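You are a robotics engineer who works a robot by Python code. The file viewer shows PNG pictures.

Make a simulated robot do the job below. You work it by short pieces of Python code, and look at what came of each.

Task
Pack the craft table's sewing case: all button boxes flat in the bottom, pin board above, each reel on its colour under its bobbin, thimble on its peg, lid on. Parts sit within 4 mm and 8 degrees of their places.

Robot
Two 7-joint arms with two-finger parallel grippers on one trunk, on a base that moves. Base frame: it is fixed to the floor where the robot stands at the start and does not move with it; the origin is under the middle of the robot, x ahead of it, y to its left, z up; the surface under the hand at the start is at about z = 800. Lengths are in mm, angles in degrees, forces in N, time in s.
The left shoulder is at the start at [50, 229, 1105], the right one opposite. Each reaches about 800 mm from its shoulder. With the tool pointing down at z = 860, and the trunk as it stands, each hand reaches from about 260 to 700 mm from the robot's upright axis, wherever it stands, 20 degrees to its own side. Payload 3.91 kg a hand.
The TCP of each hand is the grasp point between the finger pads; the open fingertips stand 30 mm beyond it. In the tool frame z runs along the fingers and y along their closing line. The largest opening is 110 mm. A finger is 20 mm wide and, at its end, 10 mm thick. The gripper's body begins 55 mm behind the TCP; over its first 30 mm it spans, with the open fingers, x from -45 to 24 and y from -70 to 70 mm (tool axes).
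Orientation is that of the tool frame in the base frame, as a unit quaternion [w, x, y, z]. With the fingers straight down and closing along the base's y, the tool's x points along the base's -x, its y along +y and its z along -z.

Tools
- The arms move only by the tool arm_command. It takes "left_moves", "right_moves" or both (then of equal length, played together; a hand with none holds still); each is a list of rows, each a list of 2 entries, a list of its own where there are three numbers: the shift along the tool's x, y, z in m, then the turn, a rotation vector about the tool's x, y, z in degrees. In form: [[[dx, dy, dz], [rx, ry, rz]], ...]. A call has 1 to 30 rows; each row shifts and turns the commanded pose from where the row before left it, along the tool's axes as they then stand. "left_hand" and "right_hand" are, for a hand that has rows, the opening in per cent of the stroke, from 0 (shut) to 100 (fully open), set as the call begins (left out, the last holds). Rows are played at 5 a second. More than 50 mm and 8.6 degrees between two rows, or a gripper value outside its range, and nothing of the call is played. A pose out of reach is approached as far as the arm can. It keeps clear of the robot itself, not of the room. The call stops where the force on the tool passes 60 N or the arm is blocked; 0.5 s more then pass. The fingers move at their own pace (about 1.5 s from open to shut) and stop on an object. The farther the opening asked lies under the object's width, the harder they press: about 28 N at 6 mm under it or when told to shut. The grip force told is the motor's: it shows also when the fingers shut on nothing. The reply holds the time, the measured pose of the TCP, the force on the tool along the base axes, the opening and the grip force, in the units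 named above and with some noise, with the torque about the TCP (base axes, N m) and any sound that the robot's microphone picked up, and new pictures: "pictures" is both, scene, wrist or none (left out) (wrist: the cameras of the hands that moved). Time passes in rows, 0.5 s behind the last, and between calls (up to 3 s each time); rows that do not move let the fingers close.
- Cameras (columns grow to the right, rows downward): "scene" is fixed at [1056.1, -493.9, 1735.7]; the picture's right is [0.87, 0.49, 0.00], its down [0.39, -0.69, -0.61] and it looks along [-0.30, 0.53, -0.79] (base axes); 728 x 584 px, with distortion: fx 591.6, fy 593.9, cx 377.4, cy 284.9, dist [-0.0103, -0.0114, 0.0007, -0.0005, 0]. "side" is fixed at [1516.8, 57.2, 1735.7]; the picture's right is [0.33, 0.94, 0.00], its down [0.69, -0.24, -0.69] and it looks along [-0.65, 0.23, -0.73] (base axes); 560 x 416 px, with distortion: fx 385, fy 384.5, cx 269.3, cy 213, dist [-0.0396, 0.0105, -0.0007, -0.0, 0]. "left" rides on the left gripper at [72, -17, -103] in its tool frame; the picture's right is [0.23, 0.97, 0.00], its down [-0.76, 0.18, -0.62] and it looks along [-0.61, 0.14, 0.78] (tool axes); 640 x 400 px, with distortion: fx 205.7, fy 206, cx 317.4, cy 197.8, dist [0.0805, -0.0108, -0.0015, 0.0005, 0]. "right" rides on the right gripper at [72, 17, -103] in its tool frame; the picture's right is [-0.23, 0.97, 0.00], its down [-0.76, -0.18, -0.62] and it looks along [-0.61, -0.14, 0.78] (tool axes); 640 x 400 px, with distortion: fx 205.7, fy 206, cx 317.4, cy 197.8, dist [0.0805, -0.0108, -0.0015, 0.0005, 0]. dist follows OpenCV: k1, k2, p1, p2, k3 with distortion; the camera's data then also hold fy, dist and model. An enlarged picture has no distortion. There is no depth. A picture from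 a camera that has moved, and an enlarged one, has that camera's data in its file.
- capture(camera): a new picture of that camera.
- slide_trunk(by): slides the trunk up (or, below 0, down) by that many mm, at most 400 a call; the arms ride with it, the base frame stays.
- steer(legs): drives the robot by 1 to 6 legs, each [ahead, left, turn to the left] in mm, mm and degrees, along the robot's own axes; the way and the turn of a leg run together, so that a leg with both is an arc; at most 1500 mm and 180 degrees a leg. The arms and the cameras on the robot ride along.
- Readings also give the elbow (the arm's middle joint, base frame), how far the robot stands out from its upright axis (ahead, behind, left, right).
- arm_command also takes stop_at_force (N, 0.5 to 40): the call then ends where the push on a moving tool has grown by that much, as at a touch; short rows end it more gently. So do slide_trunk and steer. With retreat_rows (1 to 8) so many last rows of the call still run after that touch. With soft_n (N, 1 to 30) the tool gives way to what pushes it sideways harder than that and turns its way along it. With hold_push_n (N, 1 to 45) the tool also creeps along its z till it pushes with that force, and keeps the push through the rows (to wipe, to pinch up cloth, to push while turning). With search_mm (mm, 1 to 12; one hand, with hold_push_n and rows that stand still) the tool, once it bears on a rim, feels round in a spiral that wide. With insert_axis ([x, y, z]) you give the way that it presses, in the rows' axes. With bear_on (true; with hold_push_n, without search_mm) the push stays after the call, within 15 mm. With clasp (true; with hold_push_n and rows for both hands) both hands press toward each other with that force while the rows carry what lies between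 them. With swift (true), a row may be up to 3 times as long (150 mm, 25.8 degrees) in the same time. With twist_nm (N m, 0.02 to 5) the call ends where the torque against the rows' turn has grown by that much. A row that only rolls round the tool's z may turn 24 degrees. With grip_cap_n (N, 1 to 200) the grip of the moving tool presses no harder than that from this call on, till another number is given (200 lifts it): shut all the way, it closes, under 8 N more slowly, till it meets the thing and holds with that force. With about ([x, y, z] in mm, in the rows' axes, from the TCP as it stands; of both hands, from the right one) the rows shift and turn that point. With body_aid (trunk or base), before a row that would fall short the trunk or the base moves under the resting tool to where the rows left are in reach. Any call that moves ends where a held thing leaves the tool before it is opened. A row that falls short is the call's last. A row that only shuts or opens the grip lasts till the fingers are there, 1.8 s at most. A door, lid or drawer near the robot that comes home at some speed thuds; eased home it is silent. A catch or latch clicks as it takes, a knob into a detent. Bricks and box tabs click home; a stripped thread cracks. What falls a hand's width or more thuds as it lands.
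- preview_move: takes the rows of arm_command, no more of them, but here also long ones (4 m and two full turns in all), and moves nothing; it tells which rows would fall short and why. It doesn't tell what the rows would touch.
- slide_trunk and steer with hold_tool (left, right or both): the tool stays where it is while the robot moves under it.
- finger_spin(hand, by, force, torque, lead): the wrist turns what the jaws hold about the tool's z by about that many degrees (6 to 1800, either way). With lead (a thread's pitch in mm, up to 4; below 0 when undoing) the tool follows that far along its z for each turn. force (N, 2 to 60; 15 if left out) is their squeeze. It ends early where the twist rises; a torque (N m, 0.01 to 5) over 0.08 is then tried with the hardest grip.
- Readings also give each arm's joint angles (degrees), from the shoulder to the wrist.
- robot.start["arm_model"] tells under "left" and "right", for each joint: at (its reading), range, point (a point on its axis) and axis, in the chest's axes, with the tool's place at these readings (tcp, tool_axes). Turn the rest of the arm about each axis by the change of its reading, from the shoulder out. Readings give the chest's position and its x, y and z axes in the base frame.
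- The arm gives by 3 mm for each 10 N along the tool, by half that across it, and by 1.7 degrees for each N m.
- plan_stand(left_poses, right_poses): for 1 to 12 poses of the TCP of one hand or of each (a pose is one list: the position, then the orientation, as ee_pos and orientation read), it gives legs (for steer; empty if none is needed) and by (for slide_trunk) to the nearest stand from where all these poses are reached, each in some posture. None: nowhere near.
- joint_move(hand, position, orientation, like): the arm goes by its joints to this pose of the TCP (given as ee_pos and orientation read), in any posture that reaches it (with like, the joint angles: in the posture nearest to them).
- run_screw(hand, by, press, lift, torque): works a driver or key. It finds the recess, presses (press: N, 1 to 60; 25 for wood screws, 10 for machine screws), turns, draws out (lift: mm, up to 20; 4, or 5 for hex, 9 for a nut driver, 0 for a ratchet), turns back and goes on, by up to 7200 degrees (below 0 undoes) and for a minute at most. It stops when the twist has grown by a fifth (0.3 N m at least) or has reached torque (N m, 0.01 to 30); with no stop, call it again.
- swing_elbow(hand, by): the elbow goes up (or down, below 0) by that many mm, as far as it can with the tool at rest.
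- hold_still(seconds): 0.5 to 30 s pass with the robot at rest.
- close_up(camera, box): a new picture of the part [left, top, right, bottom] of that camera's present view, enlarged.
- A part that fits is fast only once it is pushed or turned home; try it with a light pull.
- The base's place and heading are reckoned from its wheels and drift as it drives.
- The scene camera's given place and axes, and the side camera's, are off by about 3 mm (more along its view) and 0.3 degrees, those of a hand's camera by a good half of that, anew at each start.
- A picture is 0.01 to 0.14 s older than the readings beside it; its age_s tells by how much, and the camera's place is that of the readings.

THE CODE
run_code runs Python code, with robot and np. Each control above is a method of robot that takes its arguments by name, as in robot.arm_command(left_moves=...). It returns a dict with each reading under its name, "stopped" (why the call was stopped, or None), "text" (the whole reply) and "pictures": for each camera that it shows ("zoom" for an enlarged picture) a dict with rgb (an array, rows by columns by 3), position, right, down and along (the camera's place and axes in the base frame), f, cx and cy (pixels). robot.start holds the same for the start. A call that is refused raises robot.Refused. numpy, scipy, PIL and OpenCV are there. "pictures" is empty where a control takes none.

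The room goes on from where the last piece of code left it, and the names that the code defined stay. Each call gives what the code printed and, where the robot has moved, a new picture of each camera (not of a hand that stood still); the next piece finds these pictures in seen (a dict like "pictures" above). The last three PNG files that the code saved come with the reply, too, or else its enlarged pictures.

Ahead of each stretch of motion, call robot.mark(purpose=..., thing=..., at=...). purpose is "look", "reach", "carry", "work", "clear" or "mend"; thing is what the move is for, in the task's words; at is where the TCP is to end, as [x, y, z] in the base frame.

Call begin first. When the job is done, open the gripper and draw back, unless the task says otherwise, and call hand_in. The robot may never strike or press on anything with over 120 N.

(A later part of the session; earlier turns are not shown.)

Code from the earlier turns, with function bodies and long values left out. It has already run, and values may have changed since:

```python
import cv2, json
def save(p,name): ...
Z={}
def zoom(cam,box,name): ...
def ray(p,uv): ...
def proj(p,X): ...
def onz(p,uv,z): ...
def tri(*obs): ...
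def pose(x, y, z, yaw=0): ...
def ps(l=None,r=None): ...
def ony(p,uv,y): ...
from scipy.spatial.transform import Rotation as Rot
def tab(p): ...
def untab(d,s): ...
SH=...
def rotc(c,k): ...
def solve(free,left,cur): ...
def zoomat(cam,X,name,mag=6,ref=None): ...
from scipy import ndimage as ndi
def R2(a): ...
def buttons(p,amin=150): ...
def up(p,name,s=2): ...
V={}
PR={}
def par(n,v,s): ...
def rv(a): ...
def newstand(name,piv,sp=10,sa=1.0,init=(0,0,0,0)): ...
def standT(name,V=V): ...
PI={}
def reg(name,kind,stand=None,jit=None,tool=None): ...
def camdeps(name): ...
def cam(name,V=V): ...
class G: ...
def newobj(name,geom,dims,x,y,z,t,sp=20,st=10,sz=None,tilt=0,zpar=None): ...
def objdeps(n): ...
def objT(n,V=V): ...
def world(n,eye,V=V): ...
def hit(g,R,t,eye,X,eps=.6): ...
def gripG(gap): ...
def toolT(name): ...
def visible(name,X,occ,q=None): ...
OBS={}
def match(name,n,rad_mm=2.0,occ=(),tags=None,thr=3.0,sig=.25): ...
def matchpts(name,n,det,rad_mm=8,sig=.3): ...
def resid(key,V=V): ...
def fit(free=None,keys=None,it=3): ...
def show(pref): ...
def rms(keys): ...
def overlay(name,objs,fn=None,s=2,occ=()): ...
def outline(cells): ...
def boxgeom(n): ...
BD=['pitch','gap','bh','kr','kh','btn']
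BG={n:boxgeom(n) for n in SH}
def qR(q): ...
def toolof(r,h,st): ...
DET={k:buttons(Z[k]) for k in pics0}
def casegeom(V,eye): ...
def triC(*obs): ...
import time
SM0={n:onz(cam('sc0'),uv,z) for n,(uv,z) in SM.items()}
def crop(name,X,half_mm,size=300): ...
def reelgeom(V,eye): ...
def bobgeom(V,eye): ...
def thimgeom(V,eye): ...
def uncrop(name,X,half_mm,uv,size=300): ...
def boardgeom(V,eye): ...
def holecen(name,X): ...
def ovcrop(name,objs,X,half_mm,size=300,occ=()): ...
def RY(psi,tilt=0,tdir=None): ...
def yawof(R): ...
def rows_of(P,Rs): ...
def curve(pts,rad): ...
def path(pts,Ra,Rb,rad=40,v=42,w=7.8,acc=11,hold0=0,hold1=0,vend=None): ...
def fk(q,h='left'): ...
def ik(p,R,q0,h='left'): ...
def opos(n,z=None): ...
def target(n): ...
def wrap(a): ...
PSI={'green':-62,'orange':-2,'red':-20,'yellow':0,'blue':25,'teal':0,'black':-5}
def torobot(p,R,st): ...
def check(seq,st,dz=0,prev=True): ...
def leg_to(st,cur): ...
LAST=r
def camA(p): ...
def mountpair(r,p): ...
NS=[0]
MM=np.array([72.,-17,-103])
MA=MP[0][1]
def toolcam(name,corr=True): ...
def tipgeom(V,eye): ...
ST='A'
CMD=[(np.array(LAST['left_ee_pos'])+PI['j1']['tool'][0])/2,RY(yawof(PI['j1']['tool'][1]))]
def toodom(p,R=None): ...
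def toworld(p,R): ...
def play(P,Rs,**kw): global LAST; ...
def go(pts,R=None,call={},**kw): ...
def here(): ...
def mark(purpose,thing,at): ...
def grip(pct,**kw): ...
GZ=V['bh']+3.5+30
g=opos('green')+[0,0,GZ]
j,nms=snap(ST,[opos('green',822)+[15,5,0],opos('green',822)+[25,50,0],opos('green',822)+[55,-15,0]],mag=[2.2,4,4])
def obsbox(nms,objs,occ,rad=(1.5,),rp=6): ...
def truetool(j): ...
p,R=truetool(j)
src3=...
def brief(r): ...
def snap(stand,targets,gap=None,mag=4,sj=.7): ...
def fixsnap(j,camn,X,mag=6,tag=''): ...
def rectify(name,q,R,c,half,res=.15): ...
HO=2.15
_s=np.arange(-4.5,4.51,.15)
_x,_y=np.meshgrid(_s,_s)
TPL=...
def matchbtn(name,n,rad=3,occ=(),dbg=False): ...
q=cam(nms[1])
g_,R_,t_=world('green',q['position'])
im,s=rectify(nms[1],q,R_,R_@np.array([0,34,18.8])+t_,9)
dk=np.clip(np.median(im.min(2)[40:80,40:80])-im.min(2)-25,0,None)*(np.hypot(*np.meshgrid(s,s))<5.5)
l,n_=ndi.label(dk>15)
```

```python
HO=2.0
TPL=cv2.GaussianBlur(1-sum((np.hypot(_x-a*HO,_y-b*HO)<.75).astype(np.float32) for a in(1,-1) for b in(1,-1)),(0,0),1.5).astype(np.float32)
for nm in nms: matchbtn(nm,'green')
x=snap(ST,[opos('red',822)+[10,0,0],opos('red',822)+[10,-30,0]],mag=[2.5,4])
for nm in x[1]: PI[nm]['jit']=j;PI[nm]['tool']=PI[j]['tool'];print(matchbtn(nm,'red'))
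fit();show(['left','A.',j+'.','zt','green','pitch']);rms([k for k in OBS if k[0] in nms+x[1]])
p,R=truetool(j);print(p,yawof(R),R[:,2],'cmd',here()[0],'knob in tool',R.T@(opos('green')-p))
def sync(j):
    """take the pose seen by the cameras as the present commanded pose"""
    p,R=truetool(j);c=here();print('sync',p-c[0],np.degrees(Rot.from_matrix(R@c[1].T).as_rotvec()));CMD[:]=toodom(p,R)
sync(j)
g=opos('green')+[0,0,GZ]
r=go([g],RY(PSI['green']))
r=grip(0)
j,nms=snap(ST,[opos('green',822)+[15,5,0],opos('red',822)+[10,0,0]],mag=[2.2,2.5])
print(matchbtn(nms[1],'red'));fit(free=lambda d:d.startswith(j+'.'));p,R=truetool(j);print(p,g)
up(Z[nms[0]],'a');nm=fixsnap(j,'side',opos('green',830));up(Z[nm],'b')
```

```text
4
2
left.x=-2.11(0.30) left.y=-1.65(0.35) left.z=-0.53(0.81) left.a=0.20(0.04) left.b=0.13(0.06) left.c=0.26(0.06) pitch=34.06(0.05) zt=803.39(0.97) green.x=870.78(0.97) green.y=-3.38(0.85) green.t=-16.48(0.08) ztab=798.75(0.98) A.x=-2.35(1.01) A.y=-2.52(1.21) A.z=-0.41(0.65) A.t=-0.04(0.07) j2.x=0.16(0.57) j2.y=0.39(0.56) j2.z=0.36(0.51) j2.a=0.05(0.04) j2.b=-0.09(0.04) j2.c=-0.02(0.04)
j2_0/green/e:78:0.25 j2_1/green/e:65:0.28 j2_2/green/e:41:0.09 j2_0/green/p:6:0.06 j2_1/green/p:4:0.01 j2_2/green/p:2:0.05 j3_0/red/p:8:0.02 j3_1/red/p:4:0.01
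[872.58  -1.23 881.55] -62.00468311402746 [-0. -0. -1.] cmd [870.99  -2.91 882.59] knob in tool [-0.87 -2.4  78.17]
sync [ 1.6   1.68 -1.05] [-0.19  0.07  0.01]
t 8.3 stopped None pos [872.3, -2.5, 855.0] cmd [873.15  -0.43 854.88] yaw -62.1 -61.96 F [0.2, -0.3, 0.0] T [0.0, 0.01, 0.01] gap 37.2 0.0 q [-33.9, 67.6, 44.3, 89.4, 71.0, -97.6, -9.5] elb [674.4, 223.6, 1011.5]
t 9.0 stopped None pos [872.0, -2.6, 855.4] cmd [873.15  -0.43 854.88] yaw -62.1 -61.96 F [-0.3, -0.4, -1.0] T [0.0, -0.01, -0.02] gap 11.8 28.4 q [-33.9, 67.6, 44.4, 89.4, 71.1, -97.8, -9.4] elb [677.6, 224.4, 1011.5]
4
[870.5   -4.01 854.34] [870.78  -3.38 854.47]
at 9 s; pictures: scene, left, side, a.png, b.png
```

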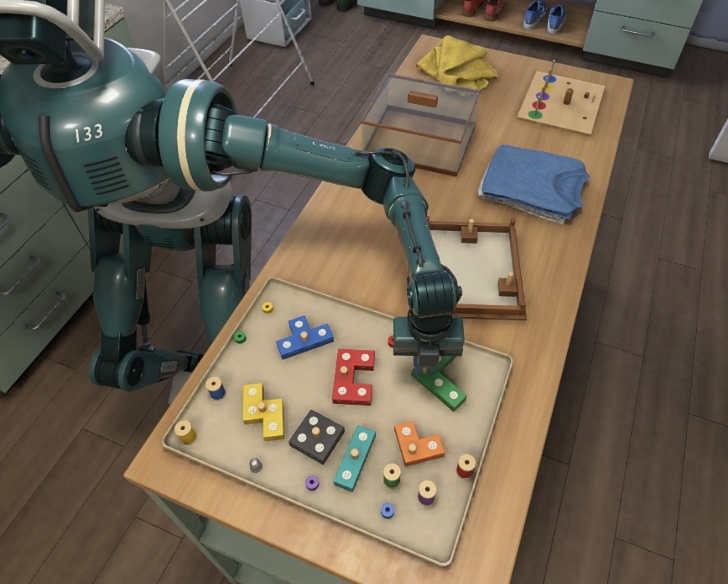

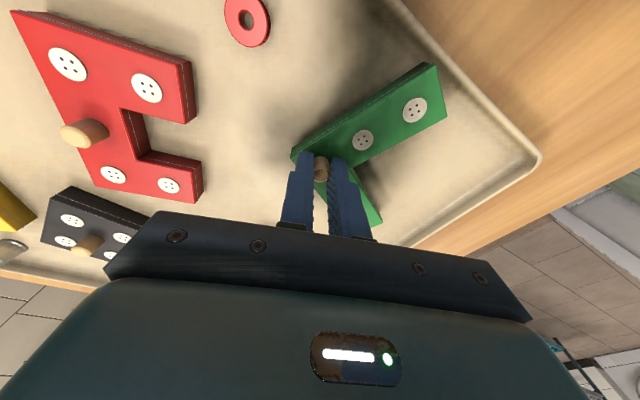

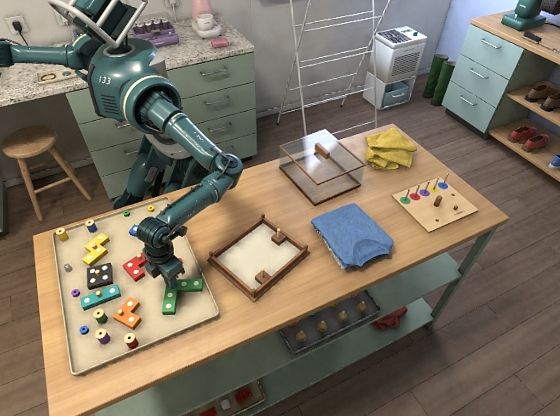

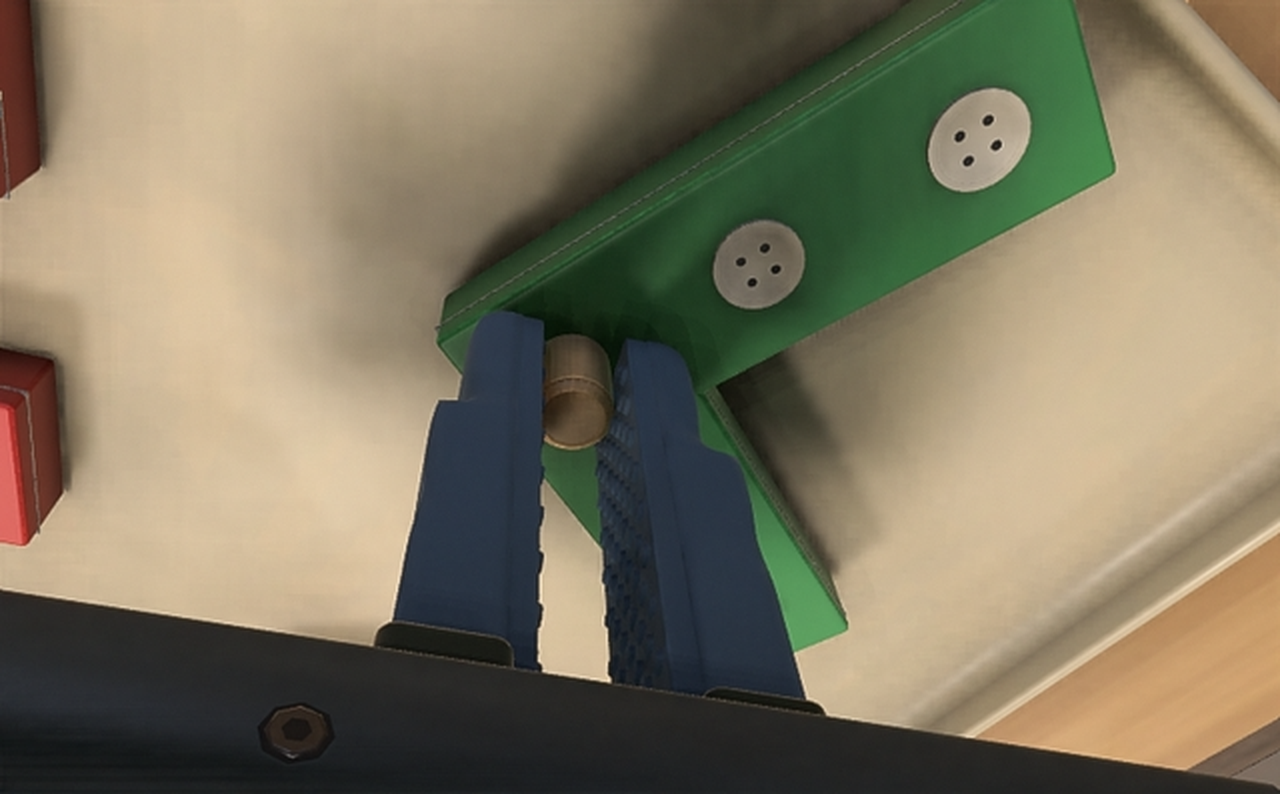

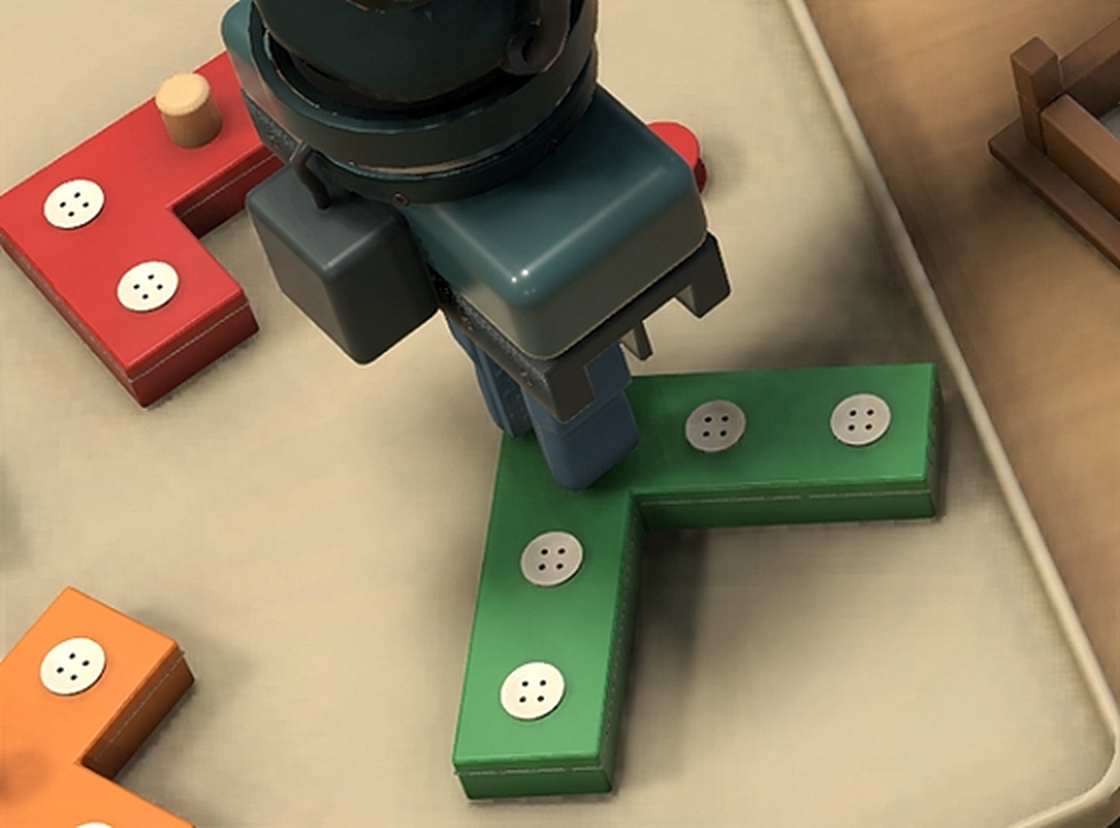

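```python
src4=r'''
STATIC={n:n for n in list(SH)+list(SM0)}
def inhand(n,j):
    R,t=objT(n);p,Rt=truetool(j);return Rt.T@R,Rt.T@(t-p)
def held(base,j,ih,geom,dims,sp=3,st=3,tilt=1.5):
    p,Rt=truetool(j);R=Rt@ih[0];t=p+Rt@ih[1];nm=f'{base}@{j}';th=np.degrees(np.arctan2(R[1,0],R[0,0]));ab=np.degrees(Rot.from_matrix(R@rv([0,0,th]).T).as_rotvec())
    newobj(nm,geom,dims,t[0],t[1],t[2],th,sp=sp,st=st,sz=1.0,tilt=tilt)
    for k,a in zip('ab',ab): par(nm+'.'+k,a,tilt)
    return nm
def toolfor(ih,t,R):
    Rt=R@ih[0].T;return t-Rt@ih[1],Rt
def casepts(p): 
    R,t=objT('case');return R@np.array(p,float)+t
def incase(n):
    R,t=objT('case');Ro,to=objT(n);return R.T@(to-t),wrap(V[n+'.t']-V['case.t'])
PLACED=[]
def boxsnap(n,ih,show_=True):
    p,Rt=here();c=p+Rt@ih[1]+[0,0,18]
    j,nms=snap(ST,[c+Rt@[10,0,0],c+Rt@[35,55,15],c+Rt@[35,-55,15],c+Rt@[10,0,0]],mag=[1.7,3,3,3.2])
    fx=[fixsnap(j,'scene',c),fixsnap(j,'side',c)]
    # start from the commanded pose, which is smoother than the reading
    Rs,ts=standT(ST);d=CMD[0]-PI[j]['tool'][0]
    for k,a in zip('xyz',d): V[f'{j}.{k}']=a/2
    h=held(n,j,ih,BG[n],BD);occ=[h,'case']+PLACED
    for nm in nms+fx: matchbtn(nm,h,rad=4.5)
    for nm in nms:
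        for m in PLACED: matchbtn(nm,m,rad=3)
    fr=lambda d:d.startswith(j+'.') or d.startswith(h+'.');ks=lambda:[k for k in OBS if k[0] in nms+fx]
    fit(fr,ks())
    for rad in(2.2,1.2,.8):
        for nm in nms: match(nm,'case',rad,occ=occ,tags=['floor','win','wout','block','blockb','dowel','post'])
        if rad<2:
            for nm in nms+fx: matchbtn(nm,h,rad=1.5);match(nm,h,rad,occ=occ,tags=['top','knob'],sig=.4)
        fit(fr,ks(),it=2)
    T,th=target(n);R,t=objT(h);Rc=objT('case')[0]
    print('box rel target (u,v,z)',Rc.T@(t-T),'dth',round(wrap(V[h+'.t']-th),2),'tilt',round(V[h+'.a'],2),round(V[h+'.b'],2));show([j+'.',h+'.']);rms(ks())
    ih2=inhand(h,j);print('in hand',ih2[1],np.degrees(Rot.from_matrix(ih2[0]@ih[0].T).as_rotvec()))
    if show_:
        overlay(nms[0],occ,'a',s=2);overlay(fx[0],occ,'b',s=1.6)
    return j,h,ih2,nms,fx
'''
open('h4.py','w').write(src4);exec(src4)
# the box as it lies in the shut fingers
h=held('green',j,inhand('green',j),BG['green'],BD)
for k in(nms[0],nm,fixsnap(j,'scene',opos('green',822))): print(matchbtn(k,h))
fit(lambda d:d.startswith(h+'.'));show([h,'green.']);IH=inhand(h,j);print(IH[1]);sync(j)
T,th=target('green');Rc=objT('case')[0]
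pT,RT=toolfor(IH,T+Rc@[-2,-2,25],rv([0,0,th]));RT=RY(yawof(RT));print(pT,yawof(RT))
p0=here()[0]
mark('carry','green button box',pT-[0,0,25])
r=go([[p0[0],p0[1],940],[pT[0],pT[1],940],pT],RT,rad=[70,22],hold0=25,hold1=65,v=46,w=8.3)
j,h,IH,nms,fx=boxsnap('green',IH)
```

```text
2
4
2
green.x=870.78(0.97) green.y=-3.38(0.85) green.t=-16.48(0.08) green@j4.x=870.42(0.08) green@j4.y=-3.67(0.06) green@j4.t=-16.47(0.04) green@j4.z=803.23(0.17) green@j4.a=-0.06(0.14) green@j4.b=-0.12(0.22)
[ 0.34 -0.09 51.11]
sync [-0.27 -0.63 -0.13] [ 0.1  -0.17 -0.04]
[899.38 302.95 882.43] 70.59176402775016
t 14.2 stopped None pos [899.9, 304.4, 882.5] cmd [901.56 305.92 882.84] yaw 70.46 70.63 F [-0.2, 0.1, -0.2] T [0.01, -0.05, 0.01] gap 11.6 27.9 q [-52.0, 52.0, 90.0, 66.0, 55.3, -106.6, 72.0] elb [608.3, 292.5, 998.8]
box rel target (u,v,z) [-1.73 -2.79 24.58] dth -0.17 tilt 0.17 -0.42
j5.x=0.91(0.05) j5.y=0.80(0.05) j5.z=-0.35(0.06) j5.a=0.14(0.04) j5.b=0.12(0.04) j5.c=0.05(0.02) green@j5.x=899.81(0.10) green@j5.y=301.94(0.09) green@j5.t=115.99(0.10) green@j5.z=830.91(0.20) green@j5.a=0.17(0.14) green@j5.b=-0.42(0.19)
j5_0/case/e:149:0.18 j5_1/case/e:70:0.15 j5_2/case/e:71:0.22 j5_3/case/e:52:0.17 j5_0/green@j5/p:4:0.04 j5_0/green@j5/e:39:0.13 j5_1/green@j5/p:4:0.02 j5_1/green@j5/e:36:0.12 j5_2/green@j5/e:5:0.20 j5_3/green@j5/p:2:0.03 j5_3/green@j5/e:30:0.16 j5_scene/green@j5/p:4:0.07 j5_scene/green@j5/e:30:0.22 j5_side/green@j5/p:4:0.03 j5_side/green@j5/e:16:0.14
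in hand [ 0.58 -0.35 50.76] [0.16 0.06 0.21]
at 14 s; pictures: scene, left, side, a.png, b.png
```

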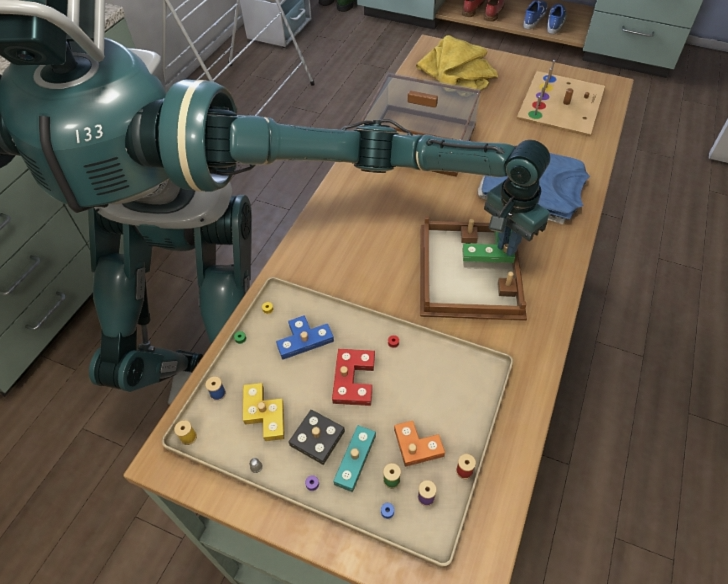

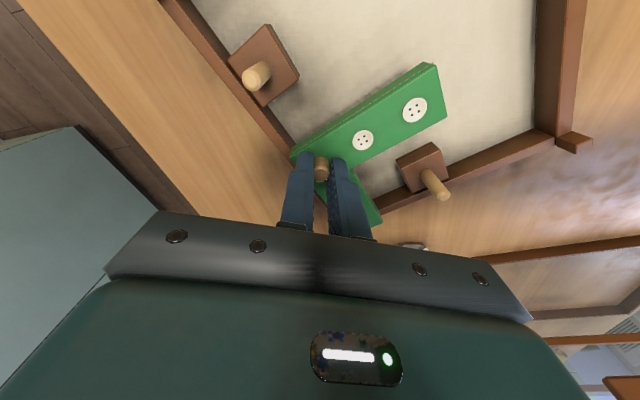

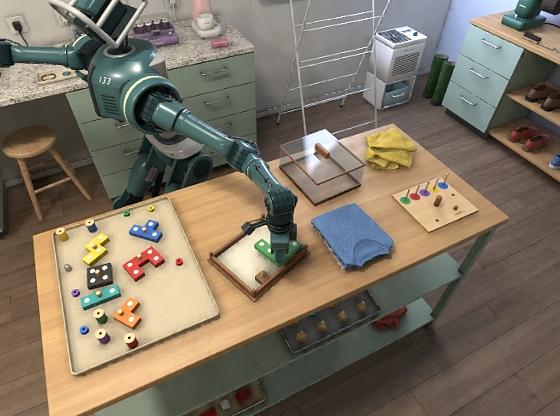

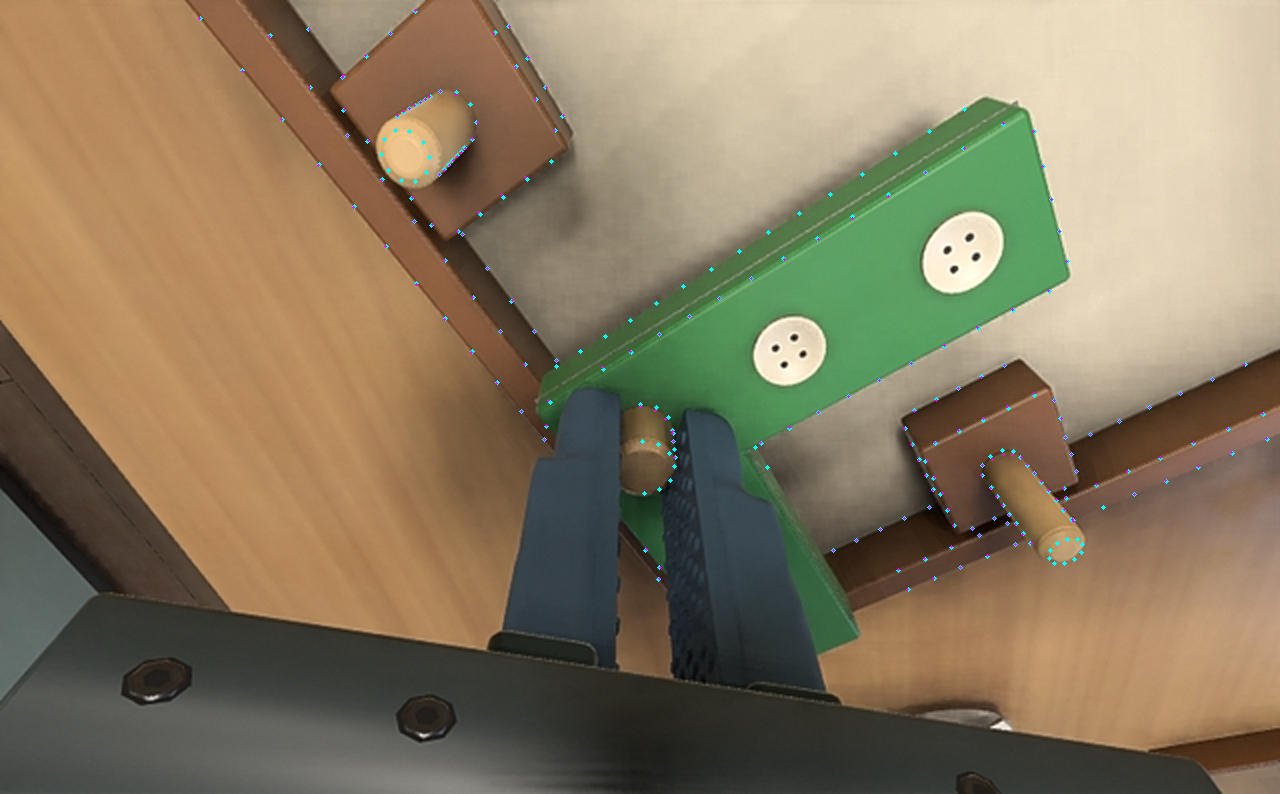

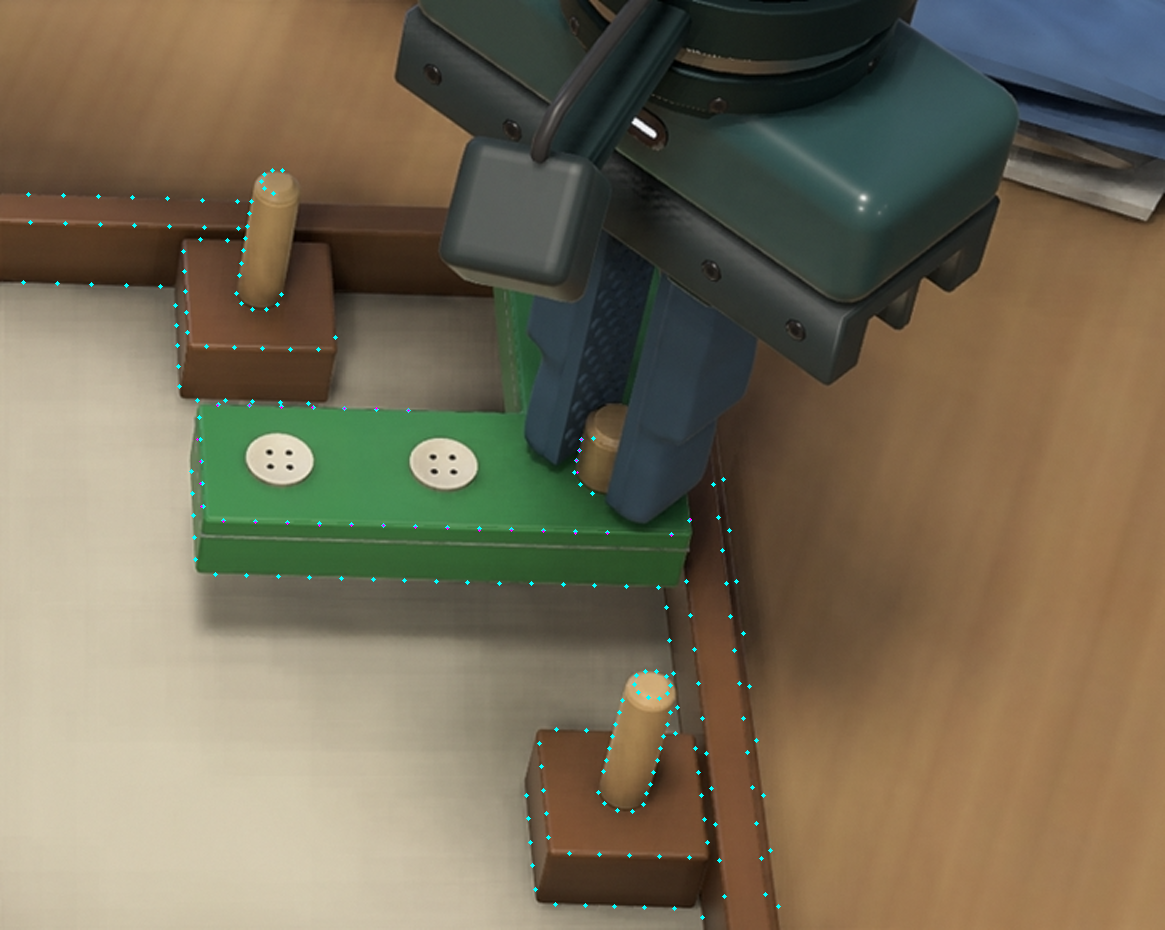

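```python
def lower(dp,dth,pivot,first=2.0,step=5.0,force=6,dR=None,**kw):
    """shift by dp (world) and turn by dth about pivot; the sideways part goes first"""
    p,R=here();Rd=rv([0,0,dth]) if dR is None else dR;p1=pivot+Rd@(p-pivot)+[dp[0],dp[1],0];R1=Rd@R
    n=max(1,int(np.ceil((-dp[2]-first)/step)));zs=np.r_[-first*.6,-first,np.linspace(-first,dp[2],n+1)[1:]]
    PP=[toodom(p1+[0,0,z],R1) for z in zs]
    return play([CMD[0]]+[a for a,b in PP],[CMD[1]]+[b for a,b in PP],stop_at_force=force,**kw)
t0=time.time();fit(it=2);print(time.time()-t0);show(['left','A.','case','ztab','zt','cz','pitch','bh']);
T,th=target('green');R,t=objT(h);print(Rc.T@(t-T),wrap(V[h+'.t']-th));sync(j)
r=lower(T-t+[0,0,-.2],wrap(th-V[h+'.t']),t)
j,h,IH,nms,fx=boxsnap('green',IH)
```

```text
7.326520919799805
left.x=-2.35(0.25) left.y=-1.72(0.32) left.z=-0.33(0.55) left.a=0.17(0.04) left.b=0.17(0.05) left.c=0.26(0.05) pitch=34.04(0.04) bh=17.58(0.04) zt=803.54(0.56) czf=7.57(0.12) czw=27.15(0.11) czb=25.16(0.12) czp=42.22(0.14) czd=60.58(0.17) czpl=7.31(0.11) ztab=798.90(0.58) case.x=846.37(0.79) case.y=259.91(0.73) case.t=26.18(0.07) bhh=11.35(0.05) bhole=3.42(0.02) A.x=-2.17(0.82) A.y=-2.03(0.99) A.z=-0.41(0.56) A.t=-0.04(0.06)
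[-1.73 -2.8  24.58] -0.1758394726408028
sync [-0.36 -1.03 -0.57] [ 0.18 -0.17  0.03]
t 16.0 stopped None pos [903.2, 307.5, 859.2] cmd [901.51 308.17 857.5 ] yaw 70.46 70.84 F [-0.1, 0.5, -0.1] T [-0.04, 0.05, -0.01] gap 11.6 28.3 q [-50.2, 51.0, 87.0, 64.2, 54.7, -103.5, 70.9] elb [608.0, 293.3, 988.1]
box rel target (u,v,z) [0.48 0.18 0.32] dth -0.01 tilt -0.15 -0.37
j6.x=-0.11(0.05) j6.y=-0.45(0.04) j6.z=-1.66(0.07) j6.a=0.10(0.05) j6.b=0.04(0.05) j6.c=-0.00(0.02) green@j6.x=900.30(0.09) green@j6.y=305.59(0.09) green@j6.t=116.17(0.10) green@j6.z=806.79(0.19) green@j6.a=-0.15(0.14) green@j6.b=-0.37(0.18)
j6_0/case/e:137:0.14 j6_1/case/e:30:0.15 j6_2/case/e:63:0.16 j6_3/case/e:43:0.16 j6_0/green@j6/p:4:0.07 j6_0/green@j6/e:39:0.10 j6_1/green@j6/p:4:0.01 j6_1/green@j6/e:35:0.16 j6_2/green@j6/e:5:0.33 j6_3/green@j6/p:4:0.02 j6_3/green@j6/e:30:0.26 j6_scene/green@j6/p:4:0.10 j6_scene/green@j6/e:33:0.19 j6_side/green@j6/p:4:0.08 j6_side/green@j6/e:14:0.12
in hand [ 0.44 -0.32 50.97] [ 0.05  0.3  -0.18]
at 16 s; pictures: scene, left, side, a.png, b.png
```

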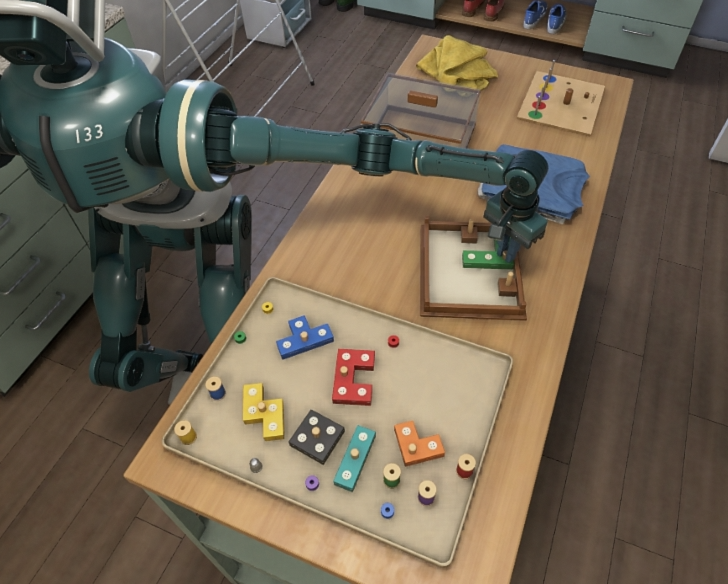

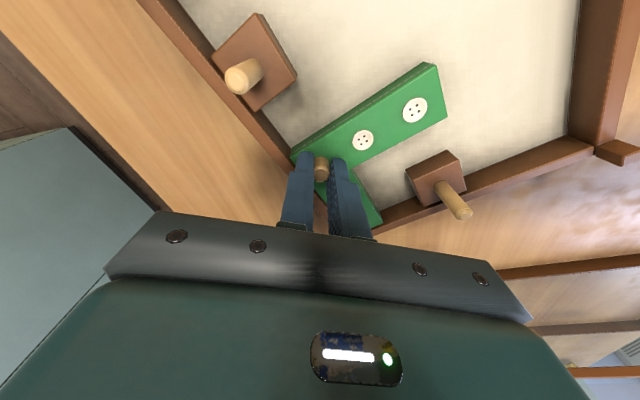

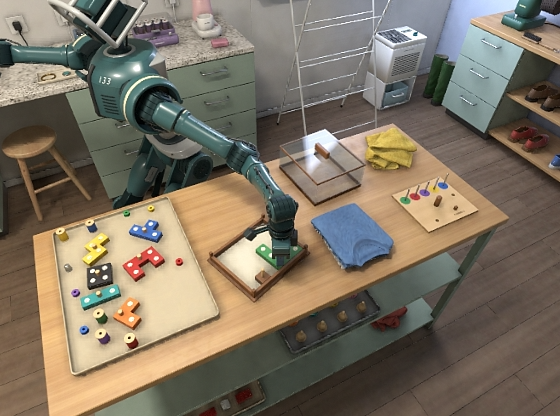

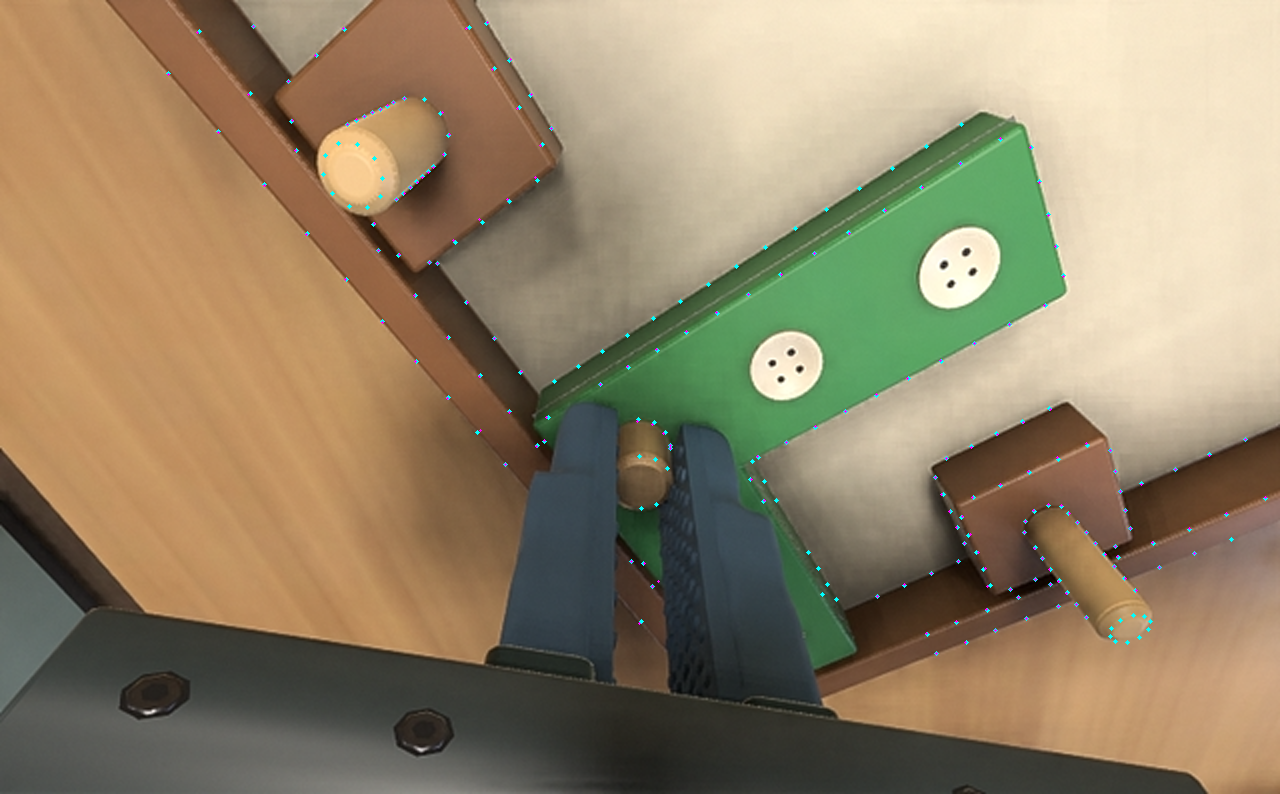

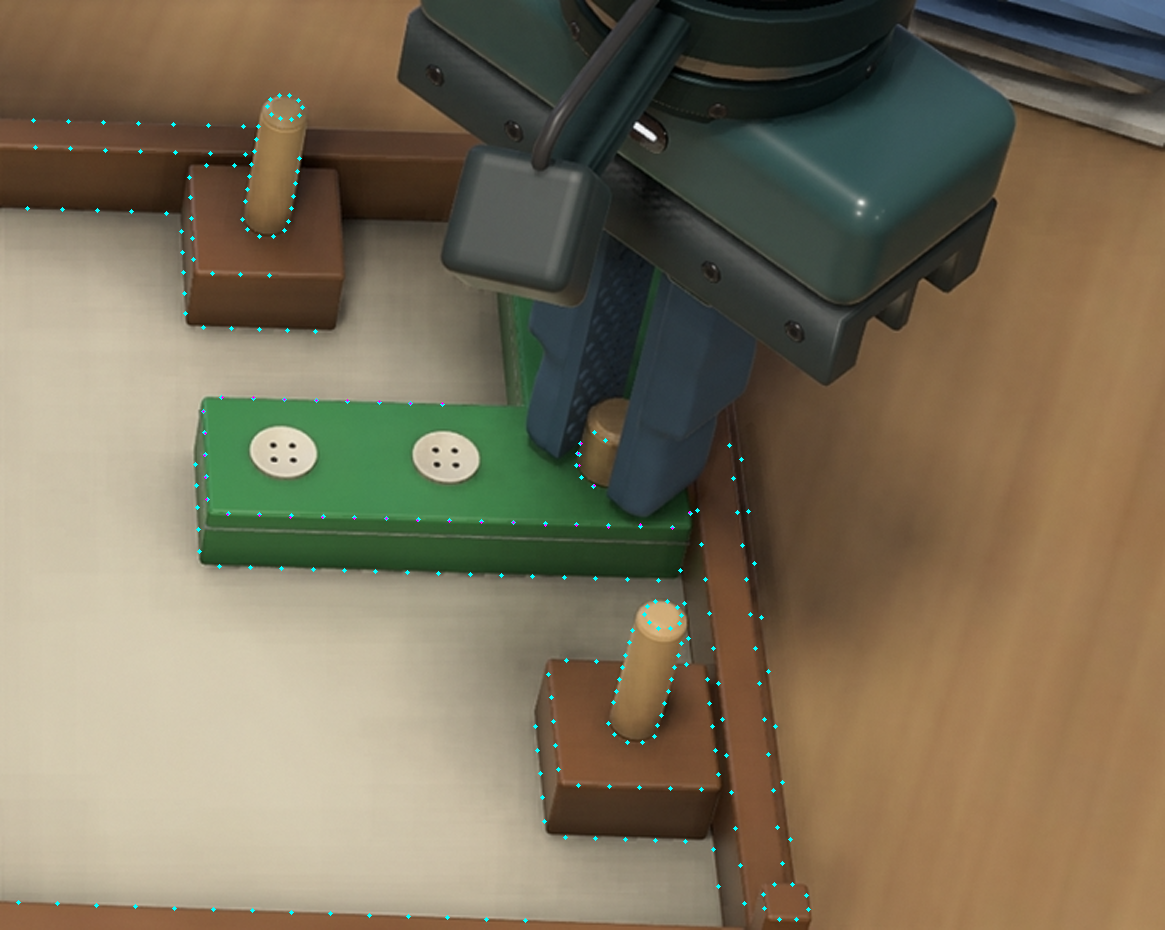

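```python
src5=r'''
def settle(n,h,pics,zpar):
    """a static copy of a box that now lies in the case"""
    nm=n+'!';newobj(nm,BG[n],BD,V[h+'.x'],V[h+'.y'],0,V[h+'.t'],sp=2,st=2,zpar=zpar);PLACED.append(nm);return nm
def lookcase(j=None):
    NS[0]+=1;k=f'k{NS[0]}';out=[]
    for camn,tag,X,m in(('scene','A',[-10,55,25],6),('scene','B',[10,-55,20],6),('side','',[0,0,20],5.6)):
        nm=k+camn+tag;zoomat(camn,casepts(X),nm,mag=m);reg(nm,camn,tool=PI[j]['tool'] if j else None);out.append(nm)
    return out
def checkplaced(j=None,fn=None):
    pics=lookcase(j);last=PLACED[-1]
    for nm in pics:
        for m in PLACED: matchbtn(nm,m,rad=3)
    fit(lambda d:d.split('.')[0] in PLACED or d=='zin',[k for k in OBS if k[0] in pics]);rms([k for k in OBS if k[0] in pics])
    for m in PLACED:
        T,th=target(m[:-1]);Rc=objT('case')[0];print(m,Rc.T@(opos(m)-T),round(wrap(V[m+'.t']-th),2))
    if fn: up(Z[pics[2]],fn,2)
    return pics
def fetch(n,opening=28,zt=915,**kw):
    g=opos(n)+[0,0,GZ];p0=here()[0];mark('reach',n+' button box',g)
    go([[p0[0],p0[1],zt],[g[0],g[1],zt],g],RY(PSI[n]),rad=[32,45],hold0=28,hold1=30,v=46,w=8.3,**kw)
    c=opos(n)+[0,0,18];Rt=here()[1]
    j,nms=snap(ST,[c+Rt@[10,0,0],c+Rt@[30,0,0]],mag=[1.6,3])
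    for nm in nms:
        for m in SH:
            if m+'!' not in PLACED: matchbtn(nm,m,rad=3.5)
    fit(lambda d:d.startswith(j+'.'),[k for k in OBS if k[0] in nms])
    for nm in nms: match(nm,n,1.2,tags=['top','knob'],sig=.4)
    fit(lambda d:d.startswith(j+'.'),[k for k in OBS if k[0] in nms]);rms([k for k in OBS if k[0] in nms])
    sync(j);ih=inhand(n,j);print('knob in tool',ih[1]);return j,ih,nms
'''
open('h5.py','w').write(src5);exec(src5)
par('zin',V['ztab']+V['czf'],1)
sync(j)
mark('clear','green button box',here()[0]+[0,0,40])
r=grip(27)
settle('green',h,None,'zin')
j,IH,nms=fetch('orange')
pics=checkplaced(j,'b');overlay(nms[0],['orange'],'a')
if abs(IH[1][1])<1.5 and abs(IH[1][0])<3 and abs(IH[1][2]-GZ)<2: r=grip(0)
```

```text
sync [0.49 0.31 0.68] [ 0.01  0.03 -0.17]
t 16.8 stopped None pos [903.2, 307.4, 859.2] cmd [902.   308.47 858.17] yaw 70.46 70.67 F [-0.1, -0.3, 0.7] T [0.02, 0.04, 0.0] gap 29.8 0.1 q [-50.2, 51.0, 86.9, 64.2, 54.7, -103.5, 70.9] elb [609.3, 292.4, 992.6]
t 20.7 stopped None pos [918.9, -141.6, 857.7] cmd [ 920.48 -142.07  855.03] yaw -1.95 -1.96 F [-0.5, 0.1, -0.9] T [0.01, -0.01, -0.01] gap 29.8 0.0 q [-58.4, 113.7, 24.6, 60.9, 120.5, -66.4, 47.8] elb [723.5, 62.3, 1154.8]
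j7_0/orange/p:2:0.02 j7_1/orange/p:2:0.05 j7_0/orange/e:38:0.15 j7_1/orange/e:33:0.16
sync [-0.9   1.57  0.81] [-0.2  -0.09  0.19]
knob in tool [-0.86 -1.36 51.9 ]
k8sceneA/green!/p:8:0.03 k8sceneB/green!/p:6:0.04 k8side/green!/p:8:0.01
green! [ 0.32  0.32 -0.09] -0.07
t 21.4 stopped None pos [919.0, -141.5, 857.9] cmd [ 919.58 -140.5   855.84] yaw -1.95 -1.77 F [-0.7, -0.2, -0.1] T [-0.01, 0.0, 0.0] gap 11.7 27.6 q [-58.4, 113.7, 24.7, 60.9, 120.4, -66.4, 47.9] elb [723.5, 62.3, 1154.8]
at 21 s; pictures: scene, left, side, b.png, a.png
```

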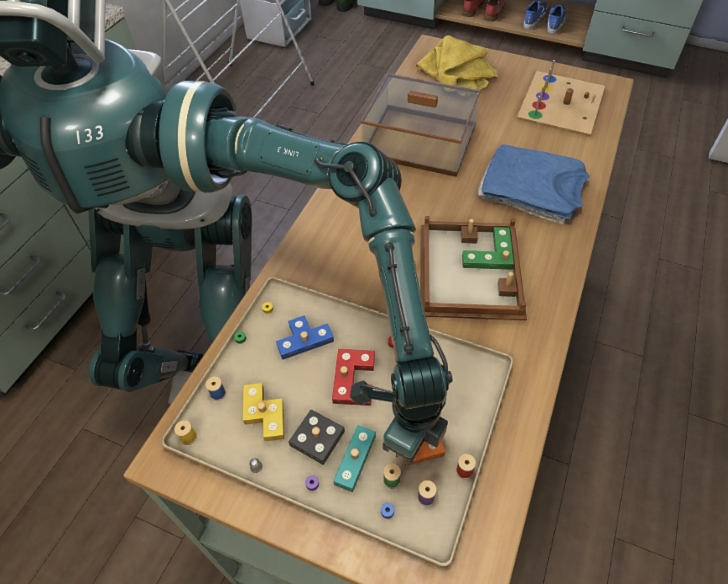

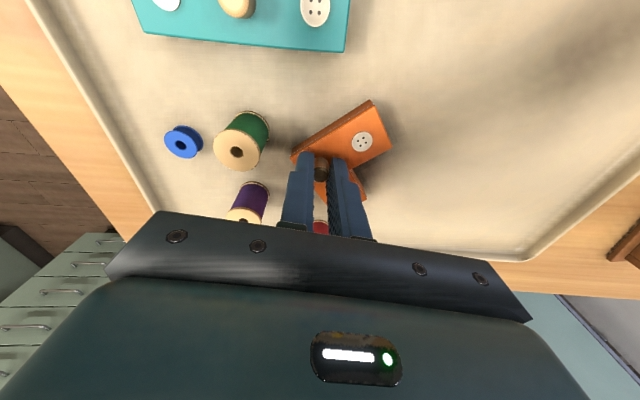

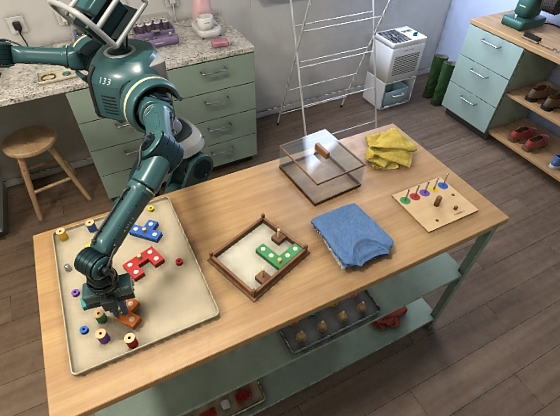

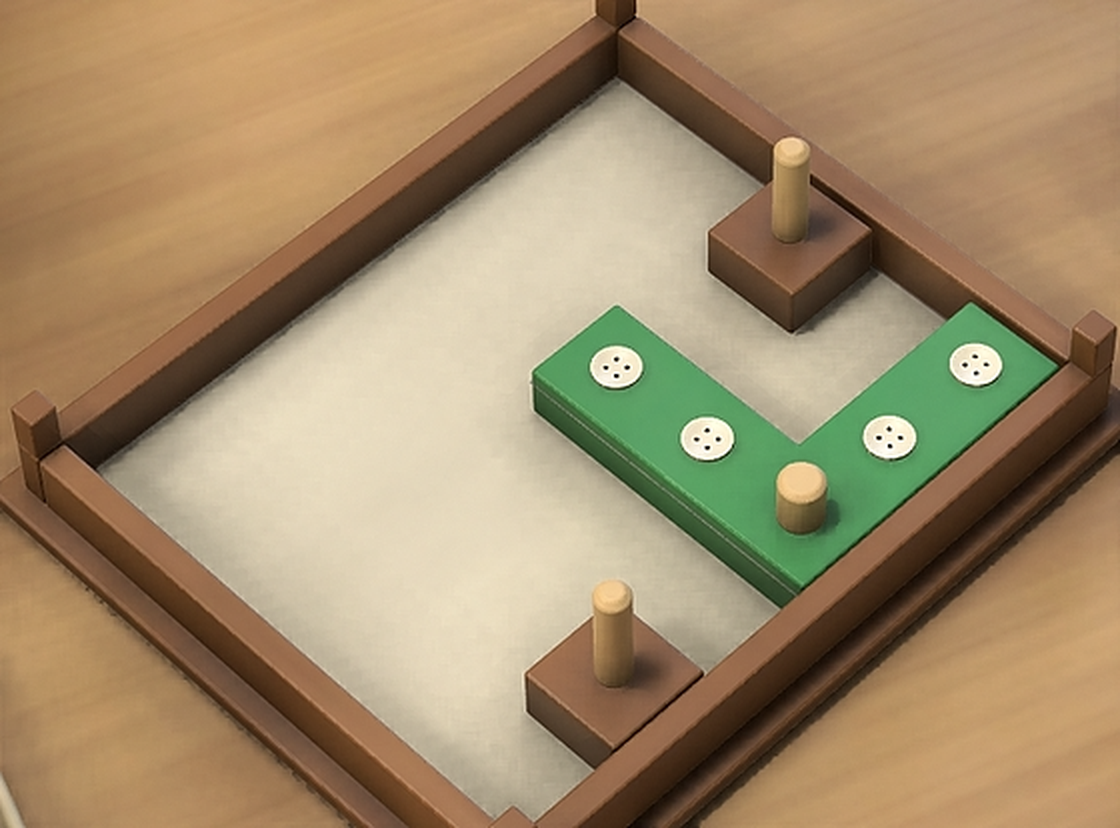

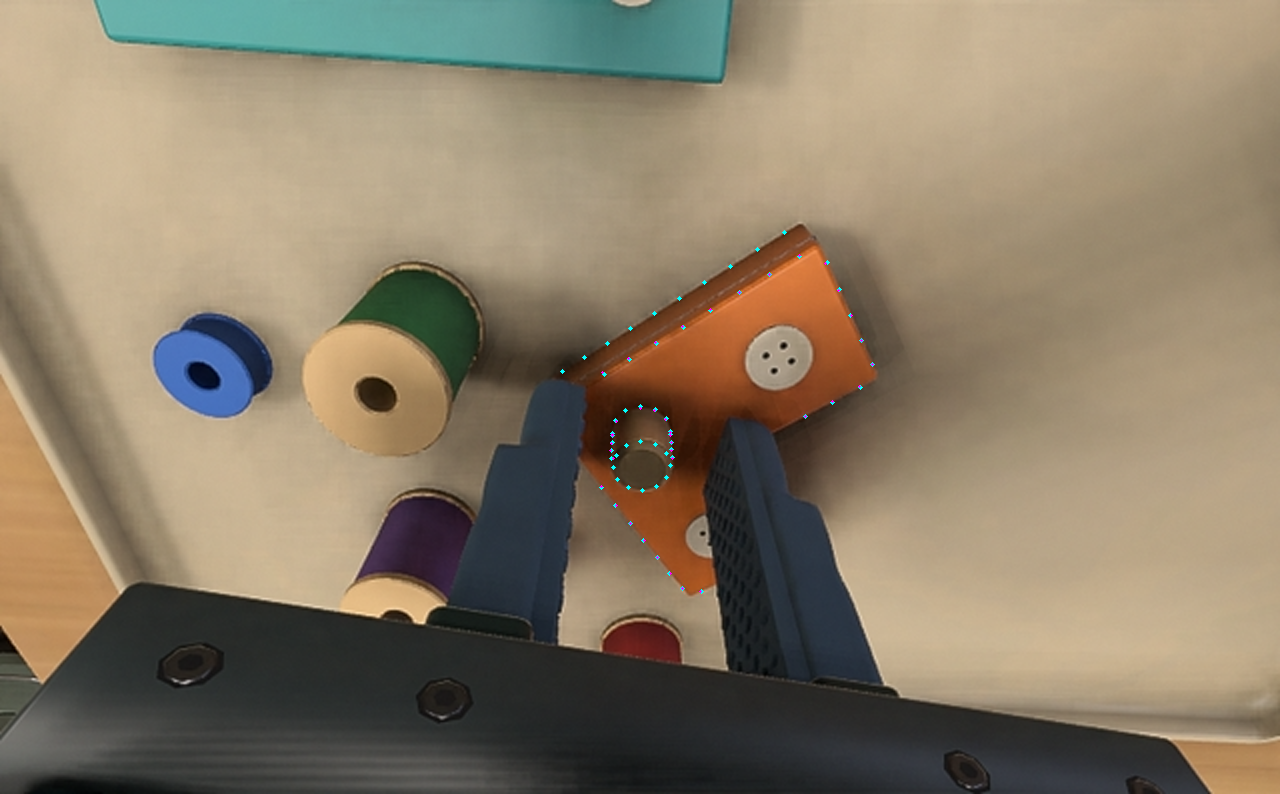

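```python
def carrybox(n,ih,off=(0,0),zt=940):
    ih=(ih[0],np.array([ih[1][0],-.2,ih[1][2]]))
    T,th=target(n);Rc=objT('case')[0]
    pT,RT=toolfor(ih,T+Rc@[off[0],off[1],24],rv([0,0,th]));RT=RY(yawof(RT));p0=here()[0]
    mark('carry',n+' button box',pT-[0,0,24])
    go([[p0[0],p0[1],zt],[pT[0],pT[1],zt],pT],RT,rad=[45,24],hold0=45,hold1=65,v=46,w=8.3)
    return boxsnap(n,ih)
j,h,IH,nms,fx=carrybox('orange',IH)
```

```text
t 25.3 stopped None pos [856.9, 321.3, 883.2] cmd [855.69 322.48 882.78] yaw 70.62 70.96 F [0.2, -0.1, 0.8] T [-0.01, 0.0, 0.02] gap 11.7 28.2 q [-58.2, 43.5, 92.2, 76.5, 60.9, -107.3, 74.4] elb [568.1, 324.4, 994.2]
box rel target (u,v,z) [ 1.04 -0.64 24.2 ] dth -0.34 tilt 0.68 0.97
j9.x=0.04(0.04) j9.y=-0.07(0.05) j9.z=-0.02(0.04) j9.a=-0.02(0.04) j9.b=-0.03(0.03) j9.c=-0.02(0.02) orange@j9.x=855.61(0.13) orange@j9.y=320.63(0.19) orange@j9.t=115.84(0.19) orange@j9.z=830.67(0.19) orange@j9.a=0.68(0.39) orange@j9.b=0.97(0.31)
j9_0/green!/p:4:0.08 j9_1/green!/p:2:0.03 j9_2/green!/p:4:0.04 j9_3/green!/p:2:0.05 j9_0/case/e:147:0.14 j9_1/case/e:74:0.12 j9_2/case/e:61:0.13 j9_3/case/e:55:0.12 j9_0/orange@j9/p:2:0.02 j9_0/orange@j9/e:28:0.15 j9_1/orange@j9/p:2:0.07 j9_1/orange@j9/e:24:0.12 j9_2/orange@j9/e:6:0.06 j9_3/orange@j9/p:2:0.06 j9_3/orange@j9/e:28:0.13 j9_scene/orange@j9/p:2:0.03 j9_scene/orange@j9/e:26:0.22 j9_side/orange@j9/e:15:0.24
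in hand [-0.63  0.01 52.15] [-0.78 -0.28  0.06]
at 25 s; pictures: scene, left, side, a.png, b.png
```

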